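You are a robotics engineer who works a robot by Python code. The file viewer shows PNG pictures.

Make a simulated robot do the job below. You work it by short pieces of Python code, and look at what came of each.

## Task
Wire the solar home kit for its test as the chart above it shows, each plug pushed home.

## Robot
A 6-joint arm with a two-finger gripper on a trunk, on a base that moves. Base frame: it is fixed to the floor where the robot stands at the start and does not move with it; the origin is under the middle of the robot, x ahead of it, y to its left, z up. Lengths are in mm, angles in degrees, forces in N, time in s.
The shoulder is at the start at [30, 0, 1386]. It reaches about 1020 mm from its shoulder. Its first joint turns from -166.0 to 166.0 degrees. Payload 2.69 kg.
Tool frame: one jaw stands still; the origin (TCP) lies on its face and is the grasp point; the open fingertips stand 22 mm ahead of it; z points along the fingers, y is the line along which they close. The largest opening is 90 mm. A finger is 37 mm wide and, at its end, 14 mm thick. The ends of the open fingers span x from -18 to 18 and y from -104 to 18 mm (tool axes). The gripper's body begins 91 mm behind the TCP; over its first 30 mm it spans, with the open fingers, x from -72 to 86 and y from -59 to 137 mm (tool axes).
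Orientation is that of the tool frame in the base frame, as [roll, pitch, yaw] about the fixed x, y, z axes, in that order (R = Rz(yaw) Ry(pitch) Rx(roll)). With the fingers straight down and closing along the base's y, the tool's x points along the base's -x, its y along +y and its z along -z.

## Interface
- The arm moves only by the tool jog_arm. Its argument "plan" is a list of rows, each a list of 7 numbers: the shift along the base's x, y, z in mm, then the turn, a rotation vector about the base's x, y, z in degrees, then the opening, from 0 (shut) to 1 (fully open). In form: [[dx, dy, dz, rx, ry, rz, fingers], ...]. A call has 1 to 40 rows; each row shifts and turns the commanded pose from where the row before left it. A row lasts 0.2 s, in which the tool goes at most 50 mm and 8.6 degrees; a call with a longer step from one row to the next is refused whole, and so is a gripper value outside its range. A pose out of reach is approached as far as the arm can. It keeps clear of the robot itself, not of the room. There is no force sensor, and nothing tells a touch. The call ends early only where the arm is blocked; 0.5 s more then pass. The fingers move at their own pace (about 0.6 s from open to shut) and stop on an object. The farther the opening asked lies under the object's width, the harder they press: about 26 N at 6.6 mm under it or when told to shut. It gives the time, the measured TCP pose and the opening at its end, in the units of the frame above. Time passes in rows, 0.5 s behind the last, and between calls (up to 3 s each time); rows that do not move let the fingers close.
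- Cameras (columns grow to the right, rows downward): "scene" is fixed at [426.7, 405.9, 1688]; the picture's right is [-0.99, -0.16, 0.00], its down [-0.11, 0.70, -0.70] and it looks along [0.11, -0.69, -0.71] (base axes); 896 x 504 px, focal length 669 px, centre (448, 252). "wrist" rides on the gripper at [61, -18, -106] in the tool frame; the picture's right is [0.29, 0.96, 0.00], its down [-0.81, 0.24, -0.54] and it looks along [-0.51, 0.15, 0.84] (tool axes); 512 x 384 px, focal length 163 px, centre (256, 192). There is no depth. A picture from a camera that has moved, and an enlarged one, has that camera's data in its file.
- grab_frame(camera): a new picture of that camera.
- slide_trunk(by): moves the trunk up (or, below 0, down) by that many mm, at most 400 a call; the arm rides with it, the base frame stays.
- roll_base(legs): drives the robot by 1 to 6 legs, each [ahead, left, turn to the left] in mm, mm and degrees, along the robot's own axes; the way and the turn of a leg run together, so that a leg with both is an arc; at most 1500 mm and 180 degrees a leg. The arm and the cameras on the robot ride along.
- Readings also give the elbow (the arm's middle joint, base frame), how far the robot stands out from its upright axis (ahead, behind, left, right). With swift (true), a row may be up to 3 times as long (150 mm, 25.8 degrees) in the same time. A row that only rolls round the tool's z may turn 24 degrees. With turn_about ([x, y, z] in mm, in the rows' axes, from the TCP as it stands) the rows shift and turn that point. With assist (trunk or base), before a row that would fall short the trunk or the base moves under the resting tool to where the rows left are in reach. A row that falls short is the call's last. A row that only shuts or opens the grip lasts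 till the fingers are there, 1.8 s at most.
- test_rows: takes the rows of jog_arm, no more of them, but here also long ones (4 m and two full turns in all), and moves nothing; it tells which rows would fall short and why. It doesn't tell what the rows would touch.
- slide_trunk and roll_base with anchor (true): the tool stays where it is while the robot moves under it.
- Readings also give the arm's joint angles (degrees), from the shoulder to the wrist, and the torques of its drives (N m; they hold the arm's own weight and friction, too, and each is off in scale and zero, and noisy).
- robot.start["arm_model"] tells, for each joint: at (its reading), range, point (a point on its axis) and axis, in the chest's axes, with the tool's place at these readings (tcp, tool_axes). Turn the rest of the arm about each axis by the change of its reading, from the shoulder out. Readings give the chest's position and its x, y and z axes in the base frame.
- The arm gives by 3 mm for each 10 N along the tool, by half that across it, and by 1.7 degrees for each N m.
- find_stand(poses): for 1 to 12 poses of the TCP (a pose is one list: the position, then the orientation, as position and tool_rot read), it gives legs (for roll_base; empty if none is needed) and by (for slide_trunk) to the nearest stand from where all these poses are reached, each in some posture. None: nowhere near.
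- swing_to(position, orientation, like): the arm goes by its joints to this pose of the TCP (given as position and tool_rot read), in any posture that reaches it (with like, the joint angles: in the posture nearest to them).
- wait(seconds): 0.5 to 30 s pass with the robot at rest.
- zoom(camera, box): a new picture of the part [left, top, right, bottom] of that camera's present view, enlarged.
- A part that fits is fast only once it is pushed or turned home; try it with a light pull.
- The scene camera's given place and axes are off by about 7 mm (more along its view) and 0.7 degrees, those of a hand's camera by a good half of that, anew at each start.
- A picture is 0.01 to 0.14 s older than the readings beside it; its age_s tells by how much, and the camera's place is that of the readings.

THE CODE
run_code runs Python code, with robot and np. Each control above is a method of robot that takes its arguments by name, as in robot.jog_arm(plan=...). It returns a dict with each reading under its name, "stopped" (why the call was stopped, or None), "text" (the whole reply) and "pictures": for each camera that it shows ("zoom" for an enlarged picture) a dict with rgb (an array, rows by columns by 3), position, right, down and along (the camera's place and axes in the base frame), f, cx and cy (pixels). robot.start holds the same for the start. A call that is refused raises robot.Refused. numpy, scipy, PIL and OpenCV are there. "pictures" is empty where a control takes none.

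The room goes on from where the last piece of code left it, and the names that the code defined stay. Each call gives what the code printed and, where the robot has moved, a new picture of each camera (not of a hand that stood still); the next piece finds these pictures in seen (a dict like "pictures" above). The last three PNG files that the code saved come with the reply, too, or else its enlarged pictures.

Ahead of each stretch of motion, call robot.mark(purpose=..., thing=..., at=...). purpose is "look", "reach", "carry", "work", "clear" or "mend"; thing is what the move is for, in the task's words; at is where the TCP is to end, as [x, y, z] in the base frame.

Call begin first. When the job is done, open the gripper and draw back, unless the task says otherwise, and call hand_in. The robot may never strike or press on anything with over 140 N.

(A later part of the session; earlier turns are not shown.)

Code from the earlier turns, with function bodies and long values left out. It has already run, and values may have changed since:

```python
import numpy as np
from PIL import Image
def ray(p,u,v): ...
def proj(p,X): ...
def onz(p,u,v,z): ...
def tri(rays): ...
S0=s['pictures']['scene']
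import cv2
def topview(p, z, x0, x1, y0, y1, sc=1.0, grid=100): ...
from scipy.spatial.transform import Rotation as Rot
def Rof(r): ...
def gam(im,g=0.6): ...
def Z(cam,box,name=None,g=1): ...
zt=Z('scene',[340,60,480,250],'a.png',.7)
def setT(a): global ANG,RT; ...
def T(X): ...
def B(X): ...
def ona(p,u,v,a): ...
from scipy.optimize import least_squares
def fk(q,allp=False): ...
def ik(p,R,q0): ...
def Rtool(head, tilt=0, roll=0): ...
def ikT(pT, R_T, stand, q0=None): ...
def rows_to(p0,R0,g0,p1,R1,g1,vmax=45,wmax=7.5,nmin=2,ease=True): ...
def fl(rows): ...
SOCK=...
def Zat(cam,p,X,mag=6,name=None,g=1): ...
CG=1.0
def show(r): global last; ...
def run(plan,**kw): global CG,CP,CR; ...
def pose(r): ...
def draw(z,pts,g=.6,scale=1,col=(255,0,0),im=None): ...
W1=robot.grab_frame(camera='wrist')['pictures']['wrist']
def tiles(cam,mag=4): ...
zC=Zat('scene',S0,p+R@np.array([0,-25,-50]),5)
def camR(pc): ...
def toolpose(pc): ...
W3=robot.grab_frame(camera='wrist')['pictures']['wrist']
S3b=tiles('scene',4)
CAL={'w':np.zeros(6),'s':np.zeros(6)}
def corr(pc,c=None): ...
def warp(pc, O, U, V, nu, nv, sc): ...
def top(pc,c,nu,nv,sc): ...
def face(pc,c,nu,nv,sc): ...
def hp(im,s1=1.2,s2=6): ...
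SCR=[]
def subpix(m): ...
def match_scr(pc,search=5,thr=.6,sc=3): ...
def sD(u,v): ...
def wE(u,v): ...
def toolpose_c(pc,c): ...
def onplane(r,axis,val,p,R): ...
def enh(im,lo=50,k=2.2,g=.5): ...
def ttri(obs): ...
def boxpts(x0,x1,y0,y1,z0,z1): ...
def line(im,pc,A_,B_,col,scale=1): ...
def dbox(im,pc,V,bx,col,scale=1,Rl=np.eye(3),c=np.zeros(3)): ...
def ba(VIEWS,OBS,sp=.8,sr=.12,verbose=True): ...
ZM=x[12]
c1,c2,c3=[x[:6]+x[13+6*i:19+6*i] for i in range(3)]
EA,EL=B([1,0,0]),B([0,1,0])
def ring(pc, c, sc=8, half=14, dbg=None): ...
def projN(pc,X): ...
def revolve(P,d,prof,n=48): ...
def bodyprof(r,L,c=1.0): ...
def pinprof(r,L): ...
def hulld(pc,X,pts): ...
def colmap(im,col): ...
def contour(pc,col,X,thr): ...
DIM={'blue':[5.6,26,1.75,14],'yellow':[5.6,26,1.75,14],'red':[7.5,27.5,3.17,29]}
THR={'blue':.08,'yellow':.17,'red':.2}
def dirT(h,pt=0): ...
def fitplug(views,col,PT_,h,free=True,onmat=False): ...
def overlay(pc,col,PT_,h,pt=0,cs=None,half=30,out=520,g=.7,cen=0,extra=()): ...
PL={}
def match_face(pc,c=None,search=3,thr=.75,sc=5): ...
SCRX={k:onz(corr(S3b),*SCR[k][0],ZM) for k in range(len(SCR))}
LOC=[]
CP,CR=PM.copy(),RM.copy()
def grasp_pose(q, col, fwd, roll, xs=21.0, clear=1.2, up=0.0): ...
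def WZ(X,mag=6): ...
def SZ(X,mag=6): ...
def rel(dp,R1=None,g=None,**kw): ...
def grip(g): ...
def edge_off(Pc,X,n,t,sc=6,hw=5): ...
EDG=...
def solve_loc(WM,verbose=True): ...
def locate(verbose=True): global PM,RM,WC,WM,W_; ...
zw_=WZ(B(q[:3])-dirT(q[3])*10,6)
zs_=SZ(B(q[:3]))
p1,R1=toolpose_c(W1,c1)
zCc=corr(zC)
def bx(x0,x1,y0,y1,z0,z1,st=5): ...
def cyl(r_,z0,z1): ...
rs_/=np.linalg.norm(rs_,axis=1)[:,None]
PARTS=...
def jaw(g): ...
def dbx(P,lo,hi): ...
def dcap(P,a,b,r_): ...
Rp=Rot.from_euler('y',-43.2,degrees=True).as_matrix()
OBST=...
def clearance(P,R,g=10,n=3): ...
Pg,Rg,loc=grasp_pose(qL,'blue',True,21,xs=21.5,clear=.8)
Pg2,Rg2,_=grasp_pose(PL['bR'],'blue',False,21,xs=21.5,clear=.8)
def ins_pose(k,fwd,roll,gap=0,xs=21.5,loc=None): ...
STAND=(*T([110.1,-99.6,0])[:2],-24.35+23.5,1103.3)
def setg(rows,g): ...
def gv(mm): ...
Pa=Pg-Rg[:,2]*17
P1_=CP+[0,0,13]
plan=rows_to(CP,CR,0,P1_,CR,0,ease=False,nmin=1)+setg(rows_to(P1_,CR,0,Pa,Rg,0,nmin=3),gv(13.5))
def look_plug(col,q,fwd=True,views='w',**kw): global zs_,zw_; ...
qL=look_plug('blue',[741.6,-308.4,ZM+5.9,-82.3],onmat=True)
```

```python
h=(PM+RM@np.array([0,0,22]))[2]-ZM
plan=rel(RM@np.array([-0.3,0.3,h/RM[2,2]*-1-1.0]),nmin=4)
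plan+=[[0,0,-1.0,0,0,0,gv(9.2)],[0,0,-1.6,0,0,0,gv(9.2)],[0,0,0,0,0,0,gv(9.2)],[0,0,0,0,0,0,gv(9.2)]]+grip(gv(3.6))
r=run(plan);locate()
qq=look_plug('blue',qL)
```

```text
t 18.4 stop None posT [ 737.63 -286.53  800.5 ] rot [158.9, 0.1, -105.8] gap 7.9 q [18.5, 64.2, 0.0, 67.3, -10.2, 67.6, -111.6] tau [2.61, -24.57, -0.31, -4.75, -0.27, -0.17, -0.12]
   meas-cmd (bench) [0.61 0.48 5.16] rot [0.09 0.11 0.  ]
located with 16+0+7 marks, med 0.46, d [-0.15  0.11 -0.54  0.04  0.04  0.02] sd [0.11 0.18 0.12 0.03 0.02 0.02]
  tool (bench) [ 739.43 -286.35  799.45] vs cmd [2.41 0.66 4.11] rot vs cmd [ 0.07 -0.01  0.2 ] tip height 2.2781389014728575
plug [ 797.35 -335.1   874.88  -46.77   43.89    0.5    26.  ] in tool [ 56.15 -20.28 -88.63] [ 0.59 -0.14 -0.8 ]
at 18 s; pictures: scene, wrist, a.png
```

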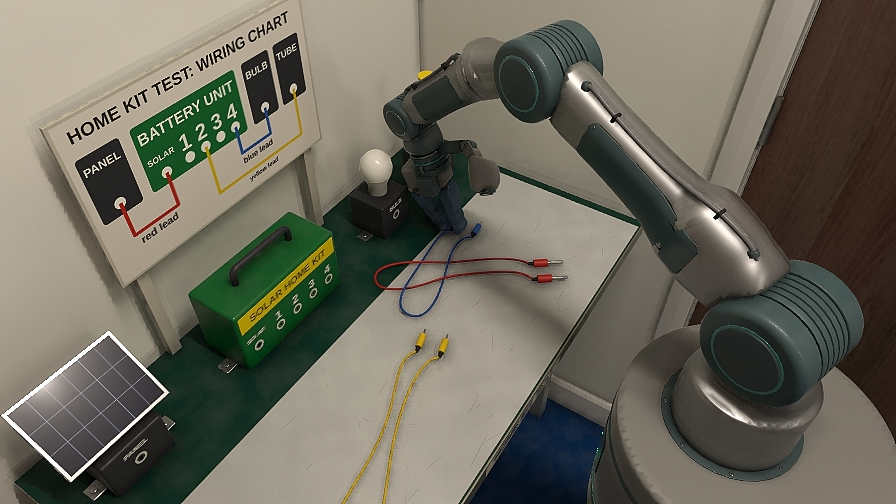

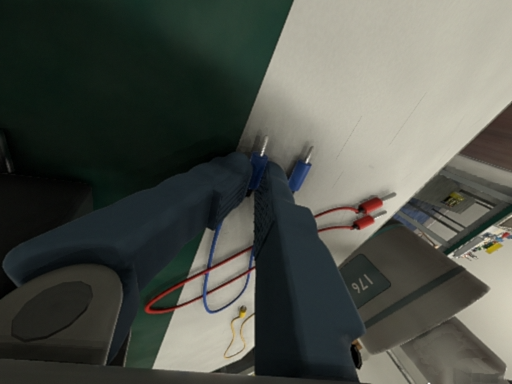

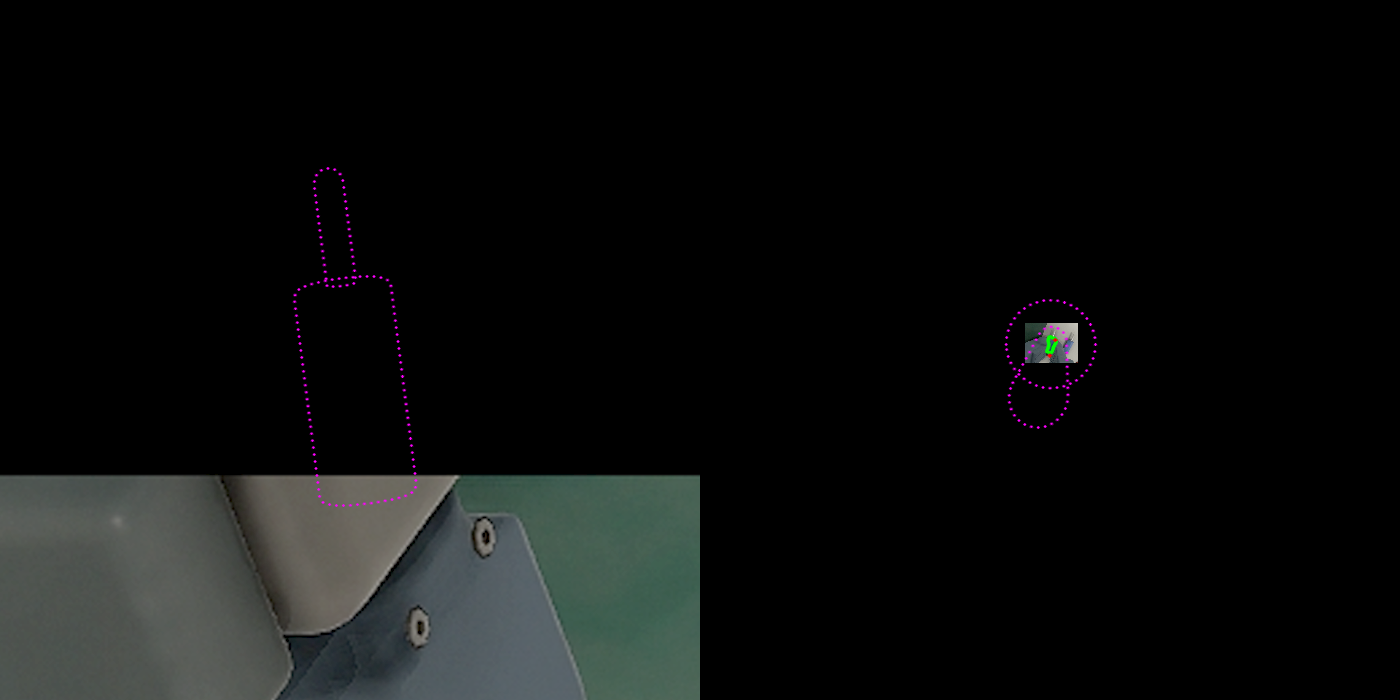

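```python
zw6=WZ(B(qL[:3])-dirT(qL[3])*3,6)
ex=[PM+RM@np.array(t) for t in [(18,1,22),(-18,1,22)]]
Image.fromarray(np.hstack([overlay(v,'blue',qL[:3],qL[3],0,None,half=hh,out=700,cen=cc,extra=ex,g=.55) for v,hh,cc in ((zs_,35,-22),(zw6,24,-3))])).save('a.png')
print(RM.T@(B(qL[:3])-PM))
```

```text
[21.58 -5.17 16.27]
at 18 s; pictures: a.png
```

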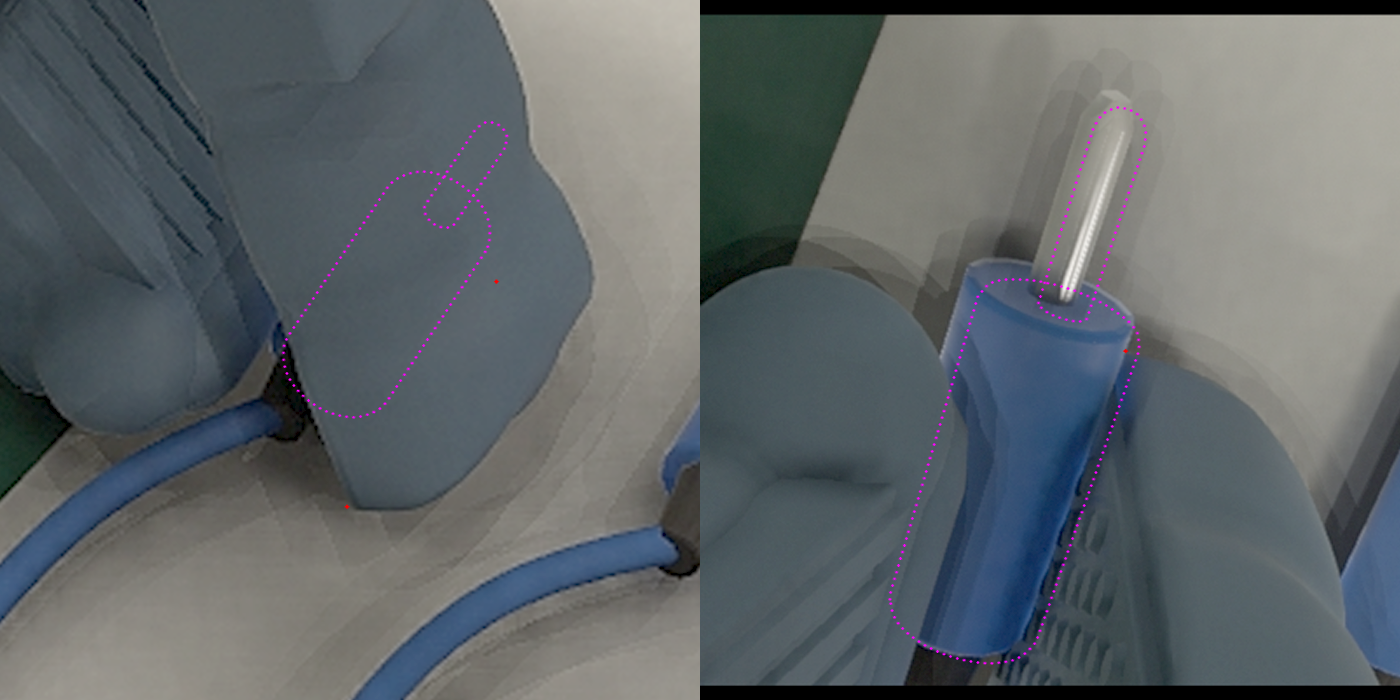

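```python
robot.mark(purpose='carry',thing='blue lead plug',at=[float(v) for v in ins_pose('bulb',1,28)[0]])
r=run(rel([0,0,20],nmin=4));locate()
Pp=PM+RM@np.array([21.6,-5.6,15.5]);qq=np.r_[T(Pp),-82.0]
zw6=WZ(Pp-dirT(-82)*3,6);zs_=SZ(Pp)
ex=[PM+RM@np.array(t) for t in [(18,1,22),(-18,1,22)]]
Image.fromarray(np.hstack([overlay(v,'blue',qq[:3],qq[3],0,None,half=hh,out=700,cen=cc,extra=ex,g=.55) for v,hh,cc in ((zs_,35,-22),(zw6,24,-3))])).save('a.png')
```

```text
t 19.9 stop None posT [ 734.75 -287.68  815.7 ] rot [158.8, 0.2, -105.8] gap 4.1 q [18.6, 62.4, 0.0, 68.5, -10.1, 68.3, -111.9] tau [1.71, -30.73, -0.45, -8.62, -0.25, 0.38, -0.14]
   meas-cmd (bench) [-2.27 -0.67  0.36] rot [0.17 0.22 0.  ]
located with 18+0+10 marks, med 0.30, d [ 0.1  -1.41 -1.21  0.02  0.05 -0.04] sd [0.12 0.17 0.11 0.03 0.02 0.02]
  tool (bench) [ 737.57 -286.94  814.82] vs cmd [ 0.55  0.07 -0.53] rot vs cmd [0.2  0.05 0.21] tip height 17.647241339577363
at 20 s; pictures: scene, wrist, a.png
```

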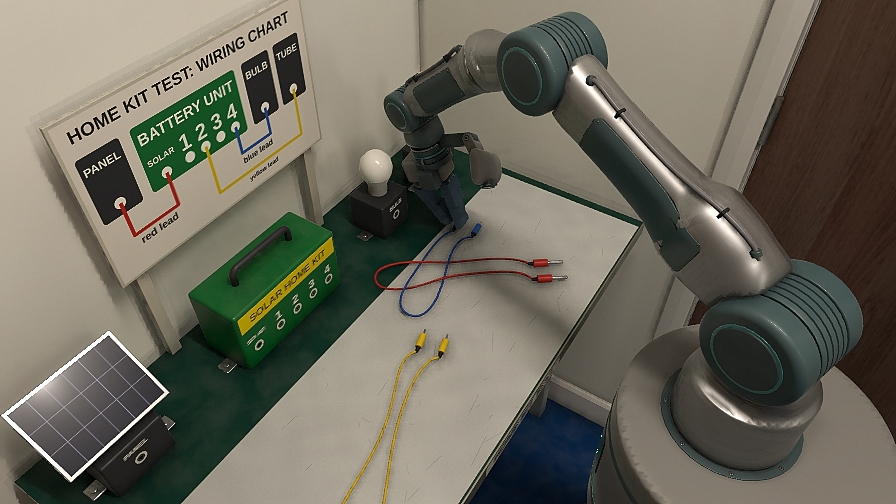

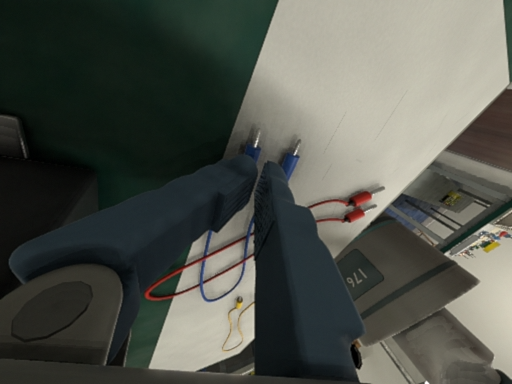

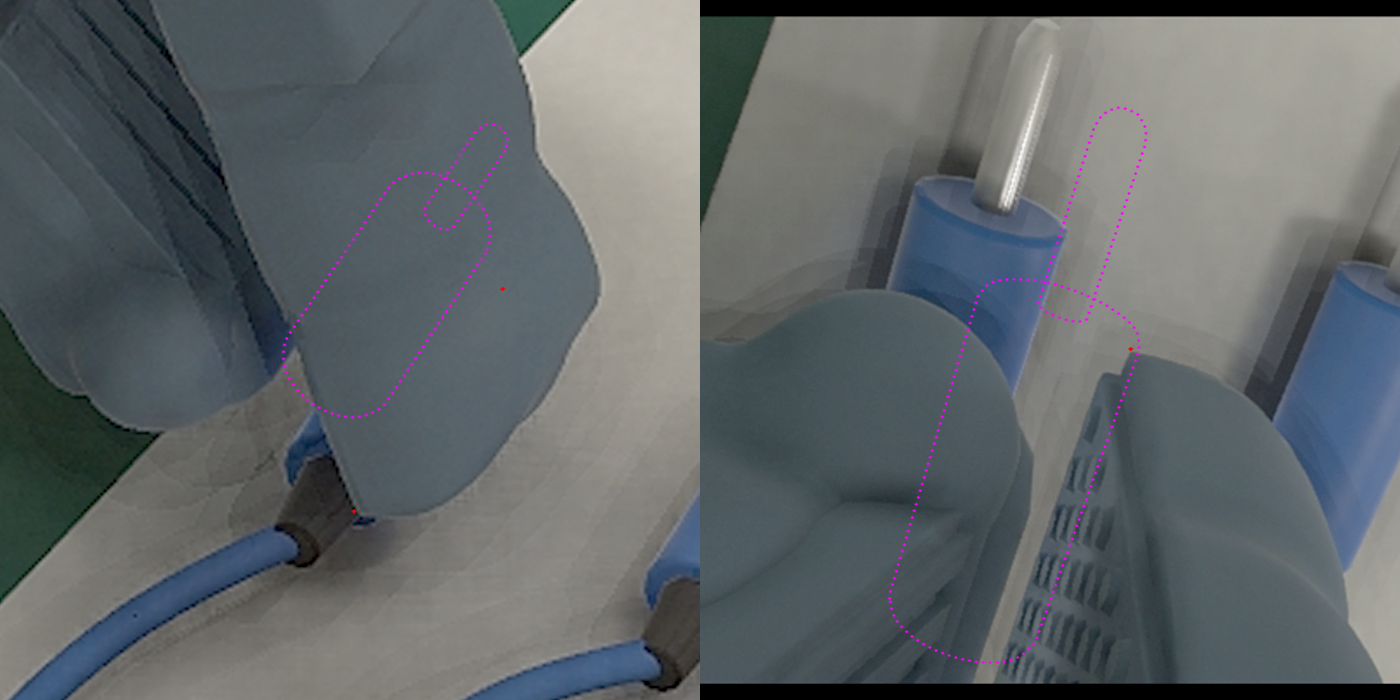

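```python
cm=colmap(zw6['rgb'],'blue')
print(np.round(cm[100:200:10,150:330:12],2))
THR['blue']=.15;DIM['blue']=[5.75,26,1.75,14]
def fitplug(views,col,PT_,h,pt=0,mode='mat',pri=None,thr=None,cen=5):
    r,L=DIM[col][:2]
    cs=[contour(v,col,B(PT_)-dirT(h)*cen,thr or THR[col]) for v in views]
    q0=np.r_[PT_[:3],h,pt]
    def f(q,sel=None):
        X=revolve(B(q[:3]),dirT(q[3],q[4]),bodyprof(r,L))
        res=[hulld(v,X,c)/v['f']*np.linalg.norm(B(q0[:3])-v['position'])/.2 for v,c in zip(views,cs)]
        res=[np.where(a<0,np.sign(a)*np.sqrt(np.log1p(a*a)),np.sign(a)*np.sqrt(4*np.log1p(a*a/4)))/np.sqrt(len(a)/100) for a in res]
        ex=[q[4]*30,(q[2]-ZM-r)*100] if mode=='mat' else []
        return np.concatenate(res+[ex,(q-q0)/(np.array([5,5,5,10,10]) if pri is None else pri)])
    best=None
    for da,dl in [(0,0),(1.2,0),(-1.2,0),(0,1.2),(0,-1.2)]:
        rr=least_squares(f,q0+[da,dl,0,0,0])
        if best is None or rr.cost<best.cost: best=rr
    return best.x,cs
def look_plug(col,q,views='w',mode='mat',half=36,mag=5,**kw):
    global zw_,zs_
    zw_=WZ(B(q[:3])-dirT(q[3])*5,mag);zs_=SZ(B(q[:3]))
    vs=[{'w':zw_,'s':zs_}[v] for v in views]
    qq,cs=fitplug(vs,col,q[:3],q[3],q[4] if len(q)>4 else 0,mode,**kw)
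    ex=[PM+RM@np.array(t) for t in [(18,1,22),(-18,1,22)]]
    cd=dict(zip(views,cs))
    Image.fromarray(np.hstack([overlay(v,col,qq[:3],qq[3],qq[4],cd.get(k),half=half,out=700,cen=-5,extra=ex,g=.55) for k,v in (('s',zs_),('w',zw_))])).save('a.png')
    print('plug',qq,'in tool',RM.T@(B(qq[:3])-PM),RM.T@dirT(qq[3],qq[4]))
    return qq
qL=look_plug('blue',qL[:5])
```

```text
[[-0.    0.01  0.    0.1   0.11  0.11 -0.01 -0.01 -0.03 -0.03 -0.02 -0.02 -0.02 -0.03 -0.03]
 [ 0.01  0.02  0.05  0.22  0.11  0.11  0.02  0.03  0.11 -0.02 -0.02 -0.02 -0.02 -0.03 -0.03]
 [ 0.01  0.03  0.09  0.19  0.2   0.23  0.12  0.12  0.11  0.1  -0.02 -0.02 -0.02 -0.03 -0.03]
 [ 0.02  0.04  0.14  0.21  0.19  0.19  0.19  0.22  0.24  0.22 -0.02 -0.02 -0.02 -0.02 -0.03]
 [ 0.03  0.04  0.18  0.2   0.19  0.19  0.19  0.2   0.16  0.14 -0.02 -0.02 -0.02 -0.02 -0.02]
 [ 0.03  0.04  0.18  0.21  0.19  0.2   0.19  0.22  0.17  0.03 -0.01 -0.01 -0.02 -0.02 -0.03]
 [ 0.02  0.02  0.05  0.22  0.21  0.21  0.21  0.21  0.18 -0.01 -0.01 -0.01 -0.02 -0.02 -0.02]
 [ 0.03  0.03  0.03  0.03  0.1   0.22  0.21  0.2   0.18 -0.01 -0.01 -0.01 -0.02 -0.02 -0.03]
 [ 0.03  0.03  0.04  0.04  0.03  0.1   0.22  0.21  0.1  -0.01 -0.01 -0.01 -0.02 -0.02 -0.03]
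 [ 0.03  0.03  0.04  0.04  0.04  0.04  0.22  0.2   0.01 -0.02 -0.01 -0.01 -0.02 -0.02 -0.02]]
plug [ 739.62 -307.49  782.38  -84.81   -0.  ] in tool [ 20.75 -10.87  30.49] [1.   0.05 0.01]
at 20 s; pictures: a.png
```

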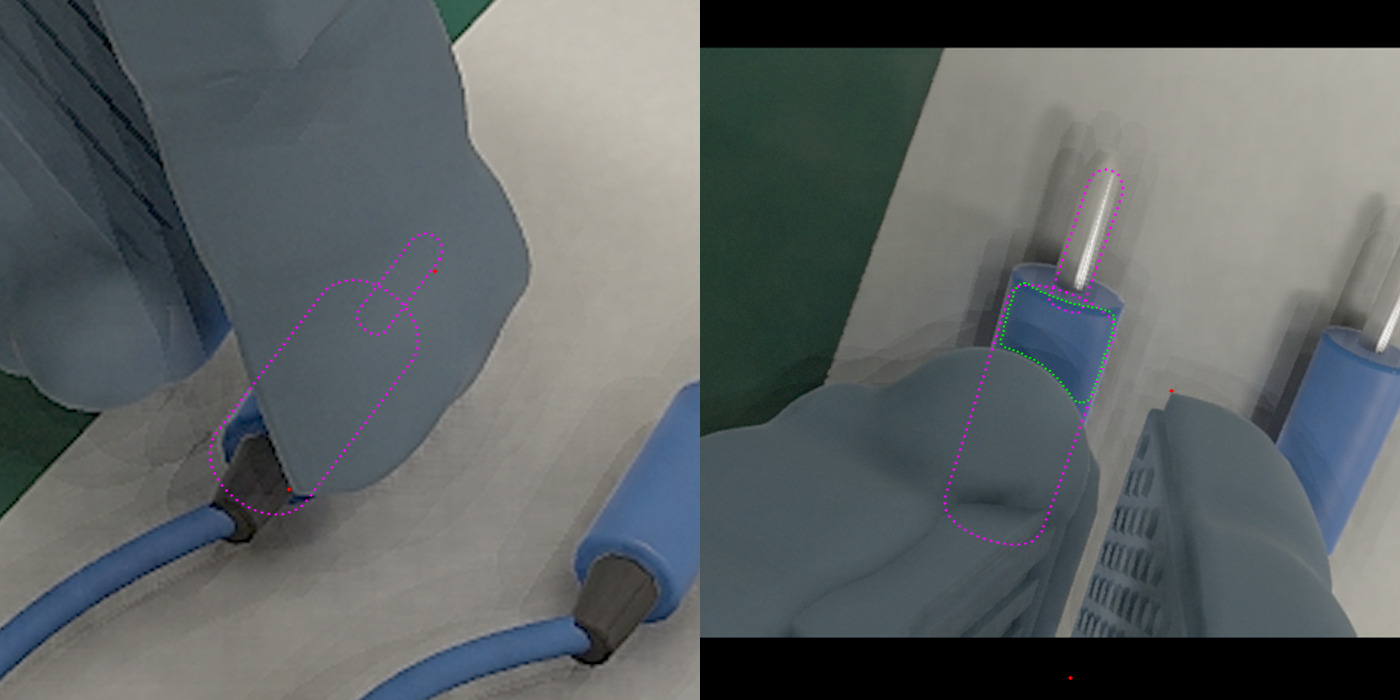

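```python
THR['blue']=.075
qL=look_plug('blue',[739.8,-309,ZM+5.75,-82,0])
Pg,Rg,loc=grasp_pose(qL,'blue',True,13,xs=21.5,clear=.8);print(T(Pg),loc)
robot.mark(purpose='mend',thing='blue lead plug',at=[float(v) for v in Pg])
def target(P,R):
    # command that brings the measured tool to P,R
    return CP+(P-PM),R@RM.T@CR
Pc_,Rc_=target(Pg,Rg)
Pa=Pc_-Rg[:,2]*16
plan=setg(rows_to(CP,CR,0,Pa,Rc_,0,nmin=3),gv(13.5))
plan+=rows_to(Pa,Rc_,gv(13.5),Pc_+Rg[:,2]*0-[0,0,1.8],Rc_,gv(13.5),nmin=5)
r=run(plan);locate()
print('commanded tip height',(CP+CR@np.array([0,0,22]))[2]-ZM)
qq=look_plug('blue',qL)
```

```text
plug [ 739.97 -309.54  782.38  -82.42   -0.  ] in tool [ 22.82 -10.93  30.46] [ 1.    0.01 -0.  ]
[ 733.93 -288.65  798.07] [21.5  -6.65 14.46]
t 21.7 stop None posT [ 731.6  -287.96  801.5 ] rot [167.0, -0.3, -105.9] gap 13.1 q [19.9, 59.1, 0.0, 77.0, -7.7, 55.4, -113.2] tau [1.58, -22.83, -0.4, -5.78, 0.05, -0.28, -0.08]
   meas-cmd (bench) [-1.79  0.76  4.7 ] rot [-0.13  0.01  0.25]
located with 12+0+10 marks, med 0.42, d [ 0.71 -0.65 -0.32  0.   -0.    0.02] sd [0.11 0.19 0.14 0.03 0.03 0.02]
  tool (bench) [ 734.36 -288.16  800.33] vs cmd [0.98 0.55 3.53] rot vs cmd [-0.04 -0.05  0.22] tip height 2.2539786210797956
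commanded tip height -1.2733623938321443
plug [ 740.16 -309.14  782.38  -83.96   -0.01] in tool [21.5  -6.94 16.9 ] [1.   0.03 0.01]
at 22 s; pictures: scene, wrist, a.png
```

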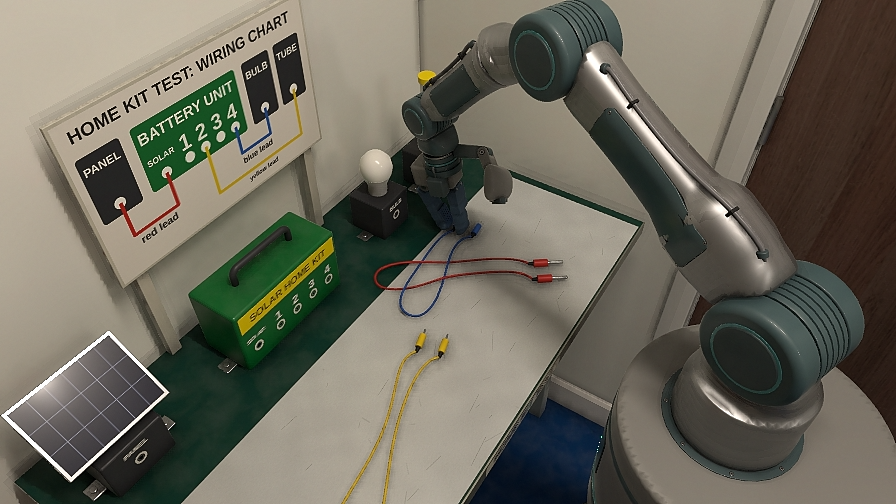

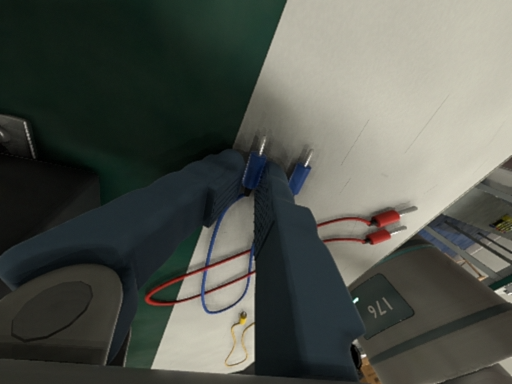

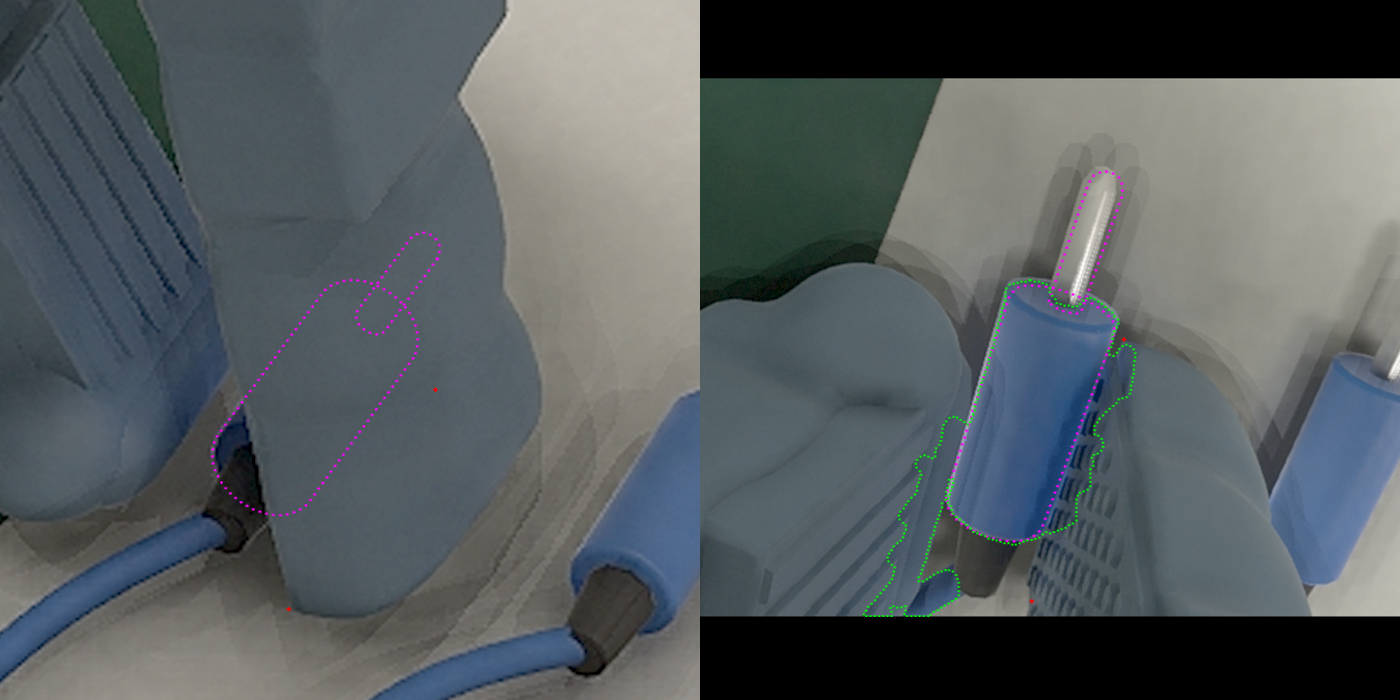

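```python
sref=SZ(PM+RM@np.array([-10,0,0]))
r=run(grip(gv(9.0))+grip(gv(9.0)));locate()
snew=SZ(LOC[-2]['P']+LOC[-2]['R']@np.array([-10,0,0]))
def shift(a,b,X,hw=25,sr=20):
    u,v=proj(a,X).astype(int);ga=a['rgb'].astype('f4').mean(2);gb=b['rgb'].astype('f4').mean(2)
    i,j,c=subpix(cv2.matchTemplate(gb[v-hw-sr:v+hw+sr,u-hw-sr:u+hw+sr],ga[v-hw:v+hw,u-hw:u+hw],cv2.TM_CCOEFF_NORMED))
    return np.array([i-sr,j-sr])*np.linalg.norm(X-a['position'])/a['f'],c
print('scene shift of fixed finger, mm',shift(sref,snew,PM+RM@np.array([-18,16,-8])))
qq=look_plug('blue',qL,thr=.1,half=28,mag=6)
```

```text
t 22.7 stop None posT [ 731.64 -288.05  801.4 ] rot [167.0, 0.0, -106.0] gap 8.8 q [20.0, 59.2, 0.0, 76.7, -7.5, 55.7, -113.5] tau [1.24, -22.83, -0.46, -6.11, -0.03, -0.4, -0.13]
   meas-cmd (bench) [-1.75  0.67  4.6 ] rot [0.17 0.05 0.15]
located with 10+0+9 marks, med 0.21, d [-1.66  0.77  0.96  0.06 -0.02  0.03] sd [0.11 0.19 0.13 0.03 0.02 0.02]
  tool (bench) [ 734.43 -288.14  800.33] vs cmd [1.04 0.58 3.53] rot vs cmd [0.22 0.02 0.25] tip height 2.2574734748554874
scene shift of fixed finger, mm (array([ 0.26, -0.27]), np.float32(0.86819035))
plug [ 740.37 -308.88  782.38  -77.52   -0.01] in tool [21.36 -7.09 16.76] [ 1.   -0.08 -0.02]
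at 23 s; pictures: scene, wrist, a.png
```

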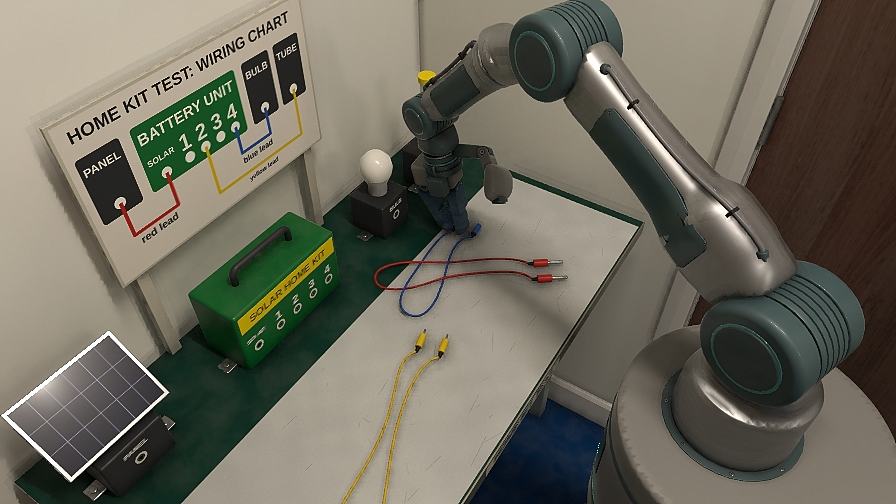

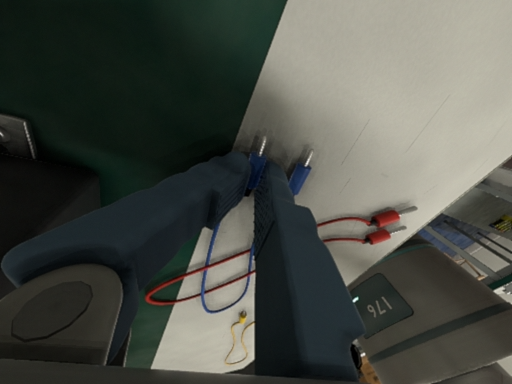

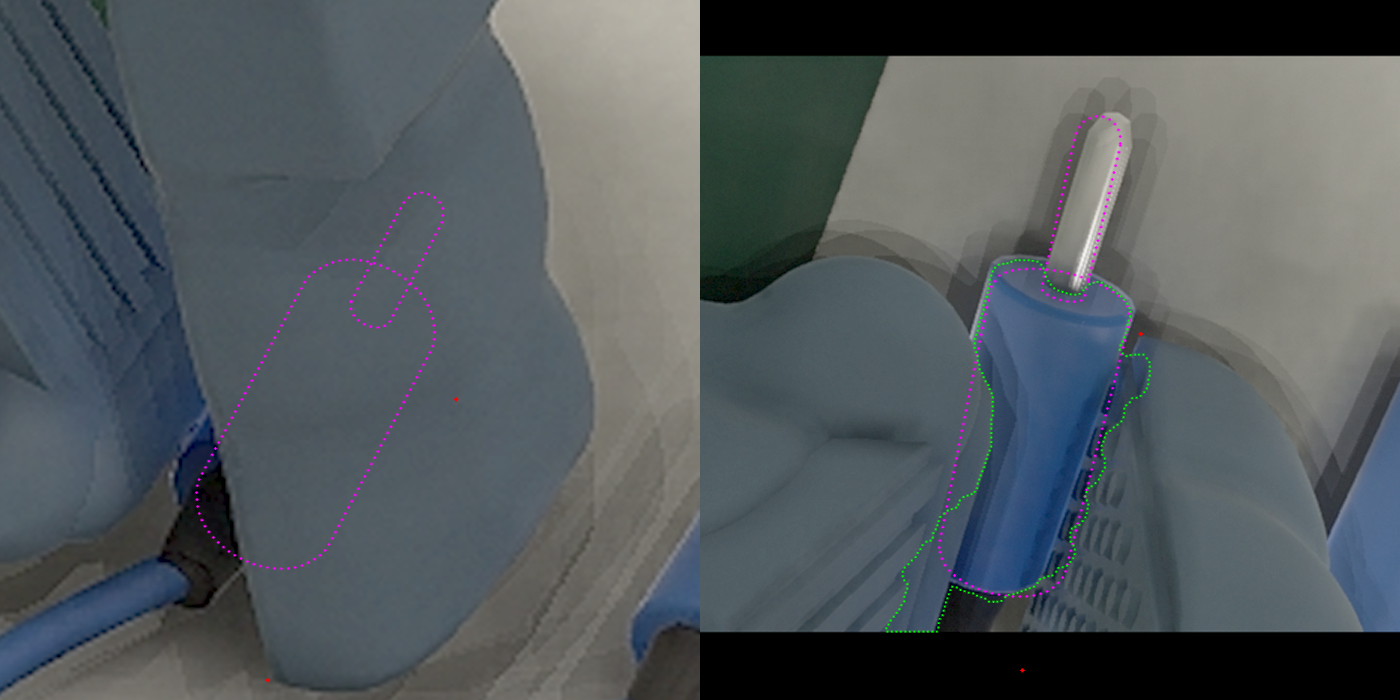

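```python
import glob,os
print(sorted(glob.glob('*.png'),key=os.path.getmtime)[-5:])
Wa,Wb=LOC[-2],LOC[-1]
ims=[]
for L_ in LOC[-5:]:
    pc=corr(L_['W'],CAL['w']+L_['d'])
    im=top(pc,(739,-305,ZM+5.75),420,300,7)
    im=gam(im,.6).copy()
    for l_ in (-300,-310,-320): cv2.line(im,(int(210+(-305-l_)*7),0),(int(210+(-305-l_)*7),300),(255,0,0),1)
    for a_ in (730,740,750): cv2.line(im,(0,int(150-(a_-739)*7)),(420,int(150-(a_-739)*7)),(255,0,0),1)
    ims.append(im);print(L_['last']['finger_gap'],L_['last']['joint torques'])
ims.append(ims[0]*0)
Image.fromarray(np.vstack([np.hstack(ims[:3]),np.hstack(ims[3:])])).save('a.png')
Image.fromarray(np.vstack([enh(z_['rgb'][150:450,250:650].repeat(2,0).repeat(2,1),40,2) for z_ in (sref,snew)])).save('b.png')
```

```text
['x.png', 'c.png', 'b.png', 'a.png']
12.8 [0.71, -30.92, -0.37, -8.8, -0.33, 0.32, -0.04]
7.9 [2.61, -24.57, -0.31, -4.75, -0.27, -0.17, -0.12]
4.1 [1.71, -30.73, -0.45, -8.62, -0.25, 0.38, -0.14]
13.1 [1.58, -22.83, -0.4, -5.78, 0.05, -0.28, -0.08]
8.8 [1.24, -22.83, -0.46, -6.11, -0.03, -0.4, -0.13]
at 23 s; pictures: a.png, b.png
```

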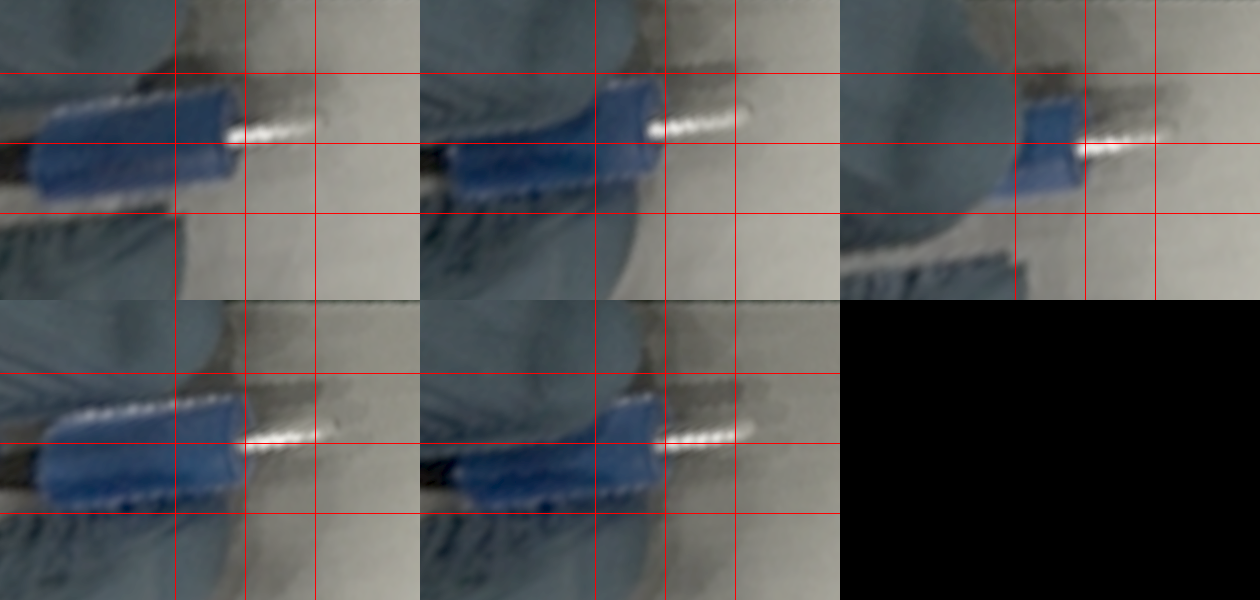

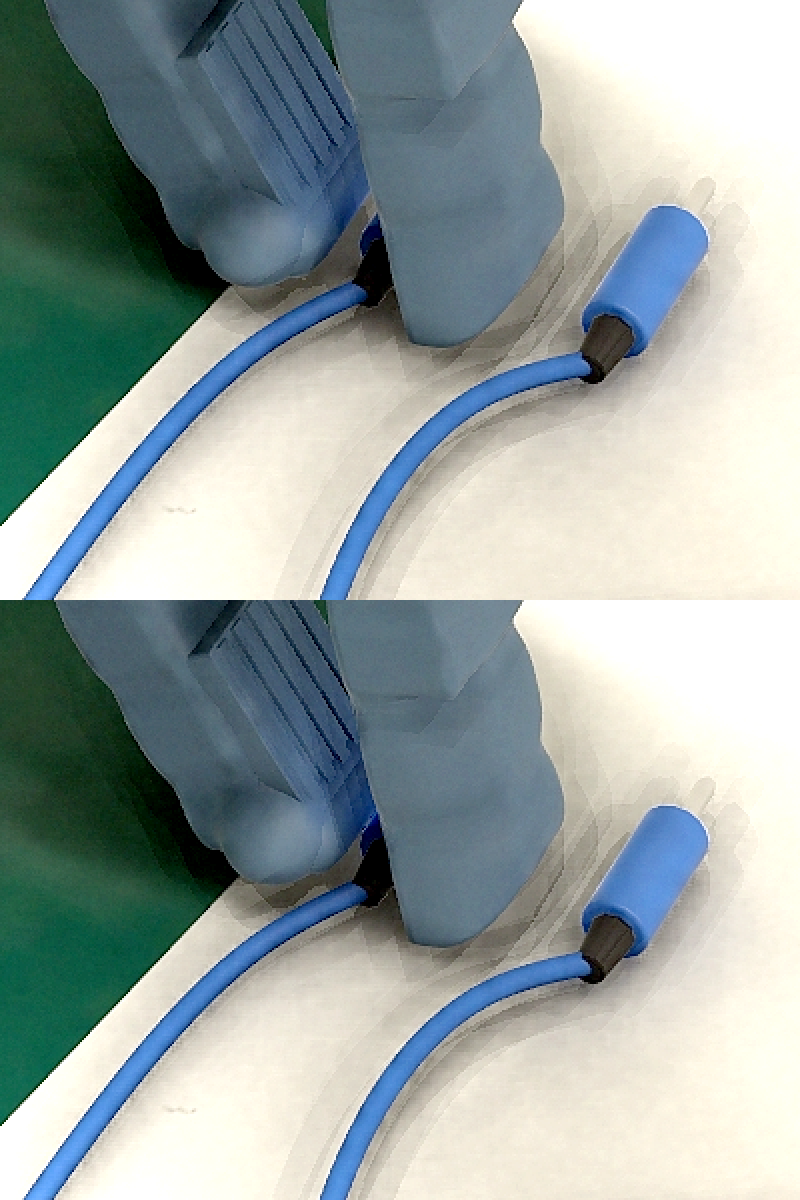

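```python
TIP=np.array([0,-0.8,24.3])
def pivot(Rn,loc,dp=(0,0,0)):
    # new commanded pose: turn to Rn about tool point loc
    return CP+CR@loc-Rn@loc+np.array(dp,float),Rn
def rollby(deg): return Rot.from_rotvec(-CR[:,0]*deg,degrees=True).as_matrix()@CR
Rn=rollby(11);print(T(-Rn[:,2]),T(-CR[:,2]))
Pn,Rn=pivot(Rn,TIP-[0,0,3],dp=B([0.6,0,0.8]))
print(clearance(Pn,Rn,9))
r=run(rows_to(CP,CR,CG,Pn,Rn,CG,nmin=4));locate()
print('fixed tip height',(PM+RM@TIP)[2]-ZM,'roll',np.degrees(np.arccos(-RM[2,2])))
qq=look_plug('blue',qL,thr=.1,half=28,mag=6,pri=np.array([5,5,5,.1,1]))
```

```text
[0.4  0.05 0.91] [0.22 0.03 0.97]
[(2.3, 'jaw', 'bulbbox'), (3.5, 'housing', 'bulbbox'), (15.9, 'cam', 'tubebox')]
t 23.8 stop None posT [ 735.66 -289.03  801.2 ] rot [155.5, 0.0, -106.3] gap 8.8 q [18.2, 66.5, 0.0, 63.3, -11.1, 72.5, -110.8] tau [0.96, -28.53, -0.31, -8.64, -0.14, -1.04, -0.11]
   meas-cmd (bench) [-2.21 -0.81  4.75] rot [ 0.1   0.54 -0.15]
Traceback (most recent call last):
  File "code41", line 10, in <module>
    r=run(rows_to(CP,CR,CG,Pn,Rn,CG,nmin=4));locate()
                                             ~~~~~~^^
  File "code29", line 36, in locate
    d=solve_loc(WM,verbose);WC=CAL['w']+d;PM,RM=toolpose_c(W_,WC)
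  File "code29", line 29, in solve_loc
    r=least_squares(f,np.zeros(6),loss='soft_l1');r=least_squares(f,r.x,loss='cauchy',f_scale=2)
  File "code29", line 25, in f
    Pc=corr(WM,CAL['w']+d);dist=np.linalg.norm(X-Pc['position'],axis=1)
                                               ~^~~~~~~~~~~~~~~
ValueError: operands could not be broadcast together with shapes (0,) (3,)
at 24 s; pictures: scene, wrist, 326_zoom.png, 327_zoom.png, 328_zoom.png
```

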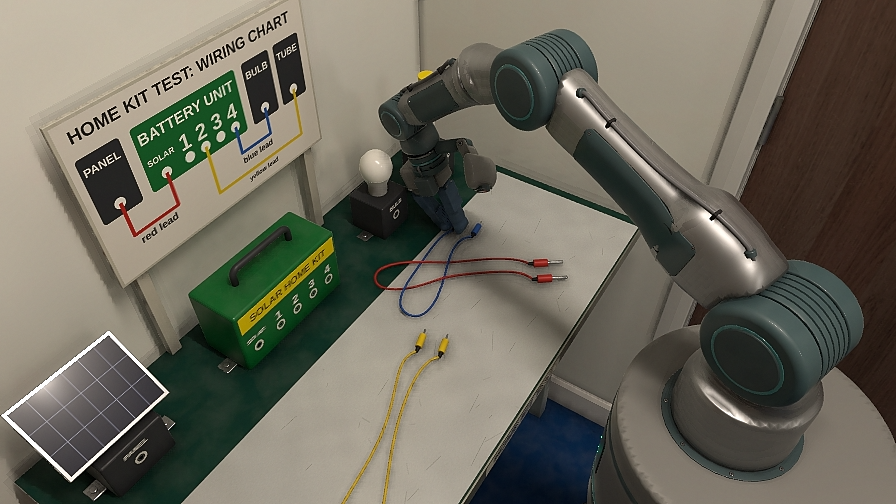

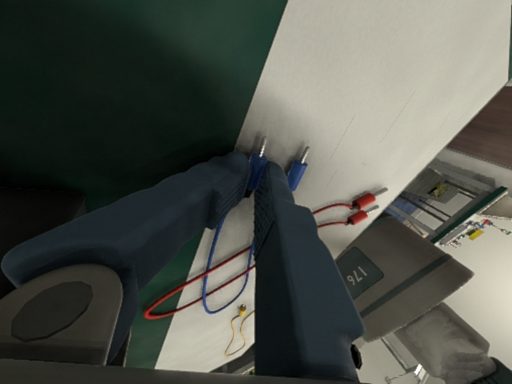

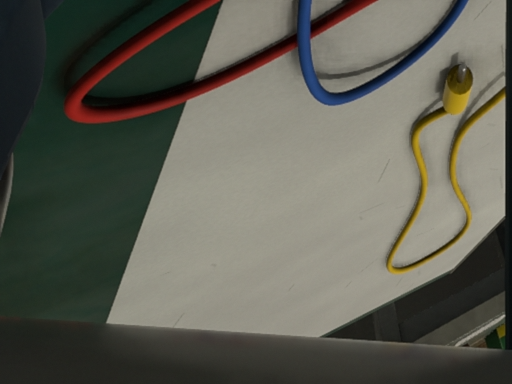

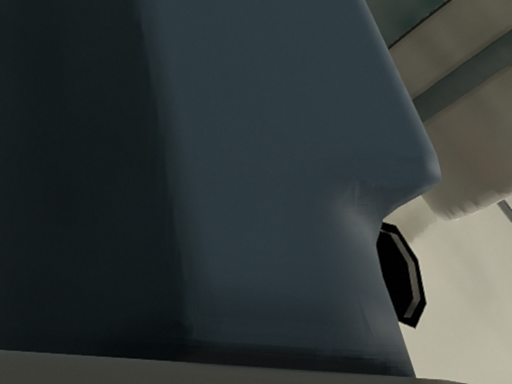

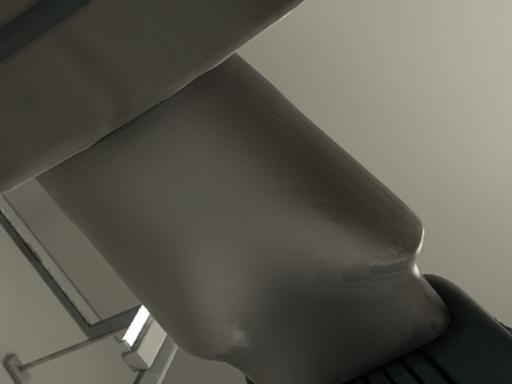

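```python
def match_scr(pc,search=5,thr=.6,sc=3,c=None):
    out={}
    Sc=corr(S3b);Pc=corr(pc,c)
    for k,(uv,wl,wa) in enumerate(SCR):
        X=onz(Sc,*uv,ZM)
        q=proj(Pc,X)
        if (X-Pc['position'])@Pc['along']<10 or not(5<q[0]<pc['rgb'].shape[1]-5 and 5<q[1]<pc['rgb'].shape[0]-5): continue
        nu,nv=int(wl*sc),int(wa*sc);m=int(search*sc)
        t=np.clip(hp(top(Sc,T(X),nu+40,nv+40,sc),1.5,8)[20:-20,20:-20],-.05,.05)
        im=np.clip(hp(top(Pc,T(X),nu+2*m+40,nv+2*m+40,sc),1.5,8)[20:-20,20:-20],-.05,.05)
        i,j,v=subpix(cv2.matchTemplate(im,t,cv2.TM_CCOEFF_NORMED))
        if v>thr: out[k]=proj(Pc,X-EL*(i-m)/sc-EA*(j-m)/sc)
    return out
def solve_loc(WM,verbose=True):
    d0=np.zeros(6)
    for search,fs_ in ((12,6),(3,2)):
        c=CAL['w']+d0
        o=match_scr(WM,search,.55 if search>5 else .5,c=c);obs=[(SCRX[k],uv) for k,uv in o.items()];fo=match_face(WM,c,fs_);obs+=fo
        X=np.array([a for a,b in obs]).reshape(-1,3);U=np.array([b for a,b in obs]).reshape(-1,2)
        Pc=corr(WM,c);eo=[]
        for Xe,n,t in EDG:
            if (Xe-Pc['position'])@Pc['along']<20 or np.linalg.norm(Xe-Pc['position'])>420: continue
            e=edge_off(Pc,Xe,n,t)
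            if e is not None: eo.append((Xe,n,proj(Pc,Xe+n*e)))
        def f(d):
            Pc=corr(WM,CAL['w']+d);dist=np.linalg.norm(X-Pc['position'],axis=1)
            sig=np.hypot(.25,.15*650/dist)
            er=[(onz(Pc,*uv,ZM)-Xe)@n/(.15+np.linalg.norm(Xe-Pc['position'])/1000) for Xe,n,uv in eo]
            return np.r_[((projN(Pc,X)-U)/sig[:,None]).ravel(),er,d[:3]/1.5,d[3:]/.15]
        r=least_squares(f,d0,loss='soft_l1');r=least_squares(f,r.x,loss='cauchy',f_scale=2);d0=r.x
    sd=np.sqrt(np.diag(np.linalg.inv(r.jac.T@r.jac)))
    if verbose: print(f'located with {len(o)}+{len(fo)}+{len(eo)} marks, med {np.median(abs(r.fun[:-6])):.2f}, d',r.x,'sd',sd)
    return r.x
locate()
print('fixed tip height',(PM+RM@TIP)[2]-ZM,'roll',np.degrees(np.arccos(-RM[2,2])))
qq=look_plug('blue',qL,thr=.1,half=28,mag=6,pri=np.array([5,5,5,.1,1]))
zH=Zat('scene',corr(S0),PM+RM@np.array([0,-50,-60]),6,'b.png',.6)
```

```text
located with 15+0+7 marks, med 0.19, d [-2.08 -0.89 -0.74  0.19 -0.1  -0.25] sd [0.11 0.18 0.12 0.03 0.02 0.02]
  tool (bench) [ 738.71 -287.97  799.33] vs cmd [0.84 0.25 2.88] rot vs cmd [0.08 0.08 0.04] tip height 2.605753541442482
fixed tip height 0.17938958359184198 roll 24.04951032693876
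plug [ 739.41 -308.83  782.38  -82.41   -0.  ] in tool [20.75 -5.1  16.31] [ 1. -0. -0.]
at 24 s; pictures: a.png, b.png
```

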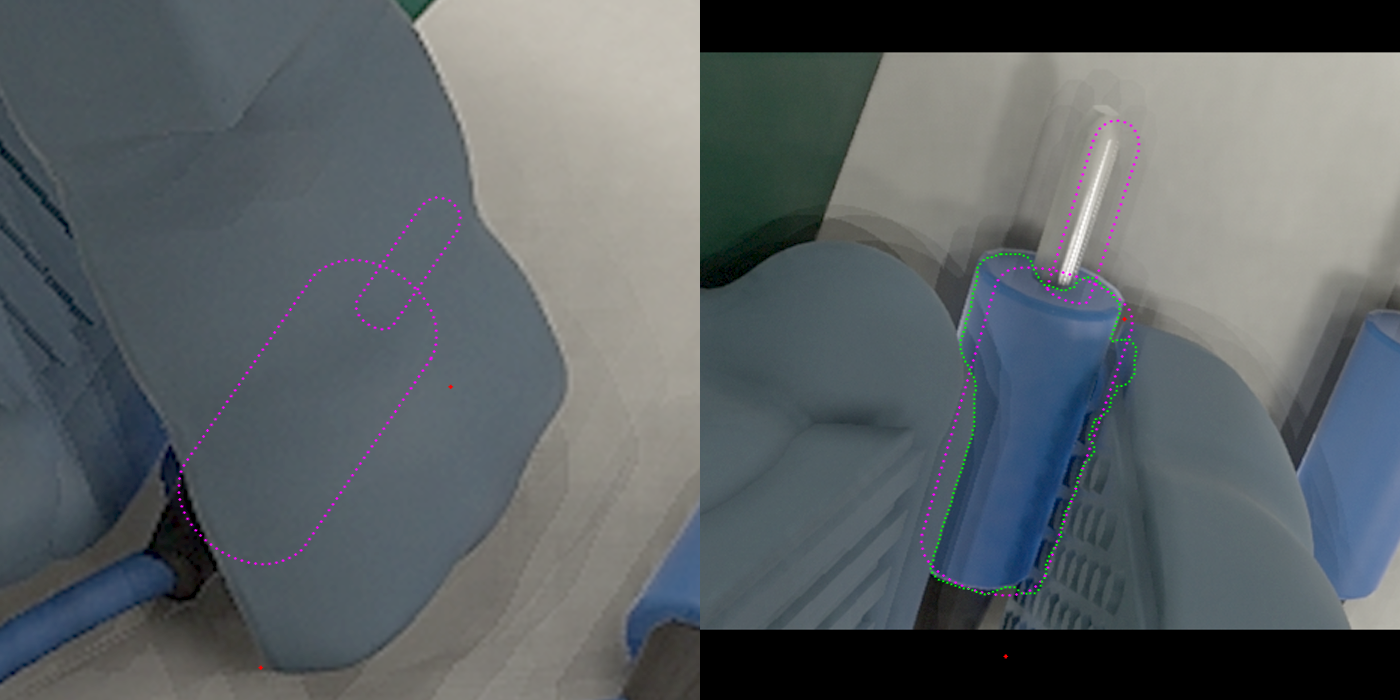

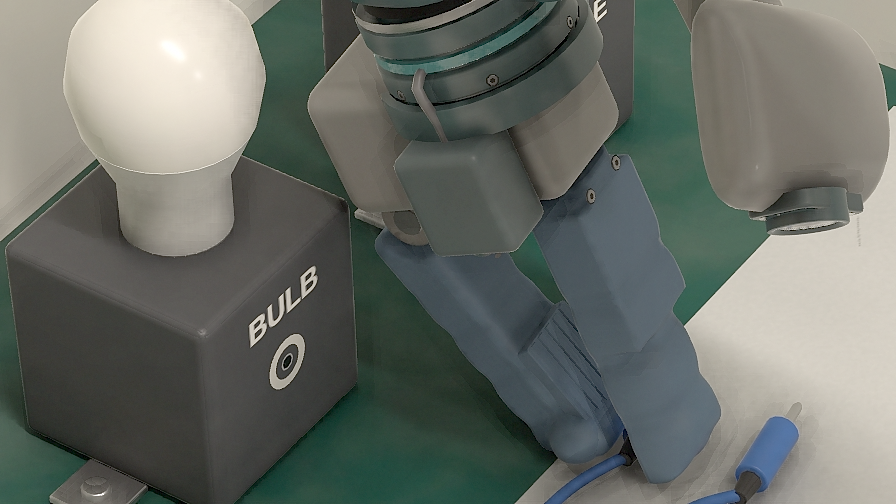

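```python
r=run(grip(gv(5.8))+grip(gv(5.8)))
zA1=WZ(PM+RM@np.array([18,-6,16]),6)
r=run(rel([0,0,8],nmin=6));locate()
zA2=WZ(PM+RM@np.array([18,-6,16]),6)
print('fixed tip height',(PM+RM@TIP)[2]-ZM)
Image.fromarray(np.hstack([gam(cv2.resize(z_['rgb'],None,fx=1.5,fy=1.5,interpolation=cv2.INTER_CUBIC),.6) for z_ in (zA1,zA2)])).save('a.png')
```

```text
t 24.8 stop None posT [ 735.7  -289.12  801.1 ] rot [155.8, 0.0, -106.2] gap 8.4 q [18.2, 66.3, 0.0, 63.6, -11.1, 72.1, -110.9] tau [1.39, -27.92, -0.56, -8.61, -0.15, -0.95, -0.02]
   meas-cmd (bench) [-2.17 -0.9   4.65] rot [ 0.14  0.24 -0.05]
t 26.2 stop None posT [ 736.67 -287.06  805.5 ] rot [156.1, -0.1, -106.3] gap 8.4 q [18.2, 65.4, 0.0, 64.5, -11.1, 71.7, -110.7] tau [0.94, -30.92, -0.41, -9.09, -0.22, 0.57, -0.06]
   meas-cmd (bench) [-1.21  1.16  1.05] rot [ 0.08 -0.07 -0.15]
located with 15+0+8 marks, med 0.26, d [-1.6  -0.27 -1.74  0.1   0.08  0.  ] sd [0.11 0.19 0.12 0.03 0.03 0.02]
  tool (bench) [ 738.81 -287.98  803.59] vs cmd [ 0.93  0.24 -0.86] rot vs cmd [-0.01 -0.21  0.01] tip height 6.819028517378456
fixed tip height 4.391684522830701
at 26 s; pictures: scene, wrist, a.png
```

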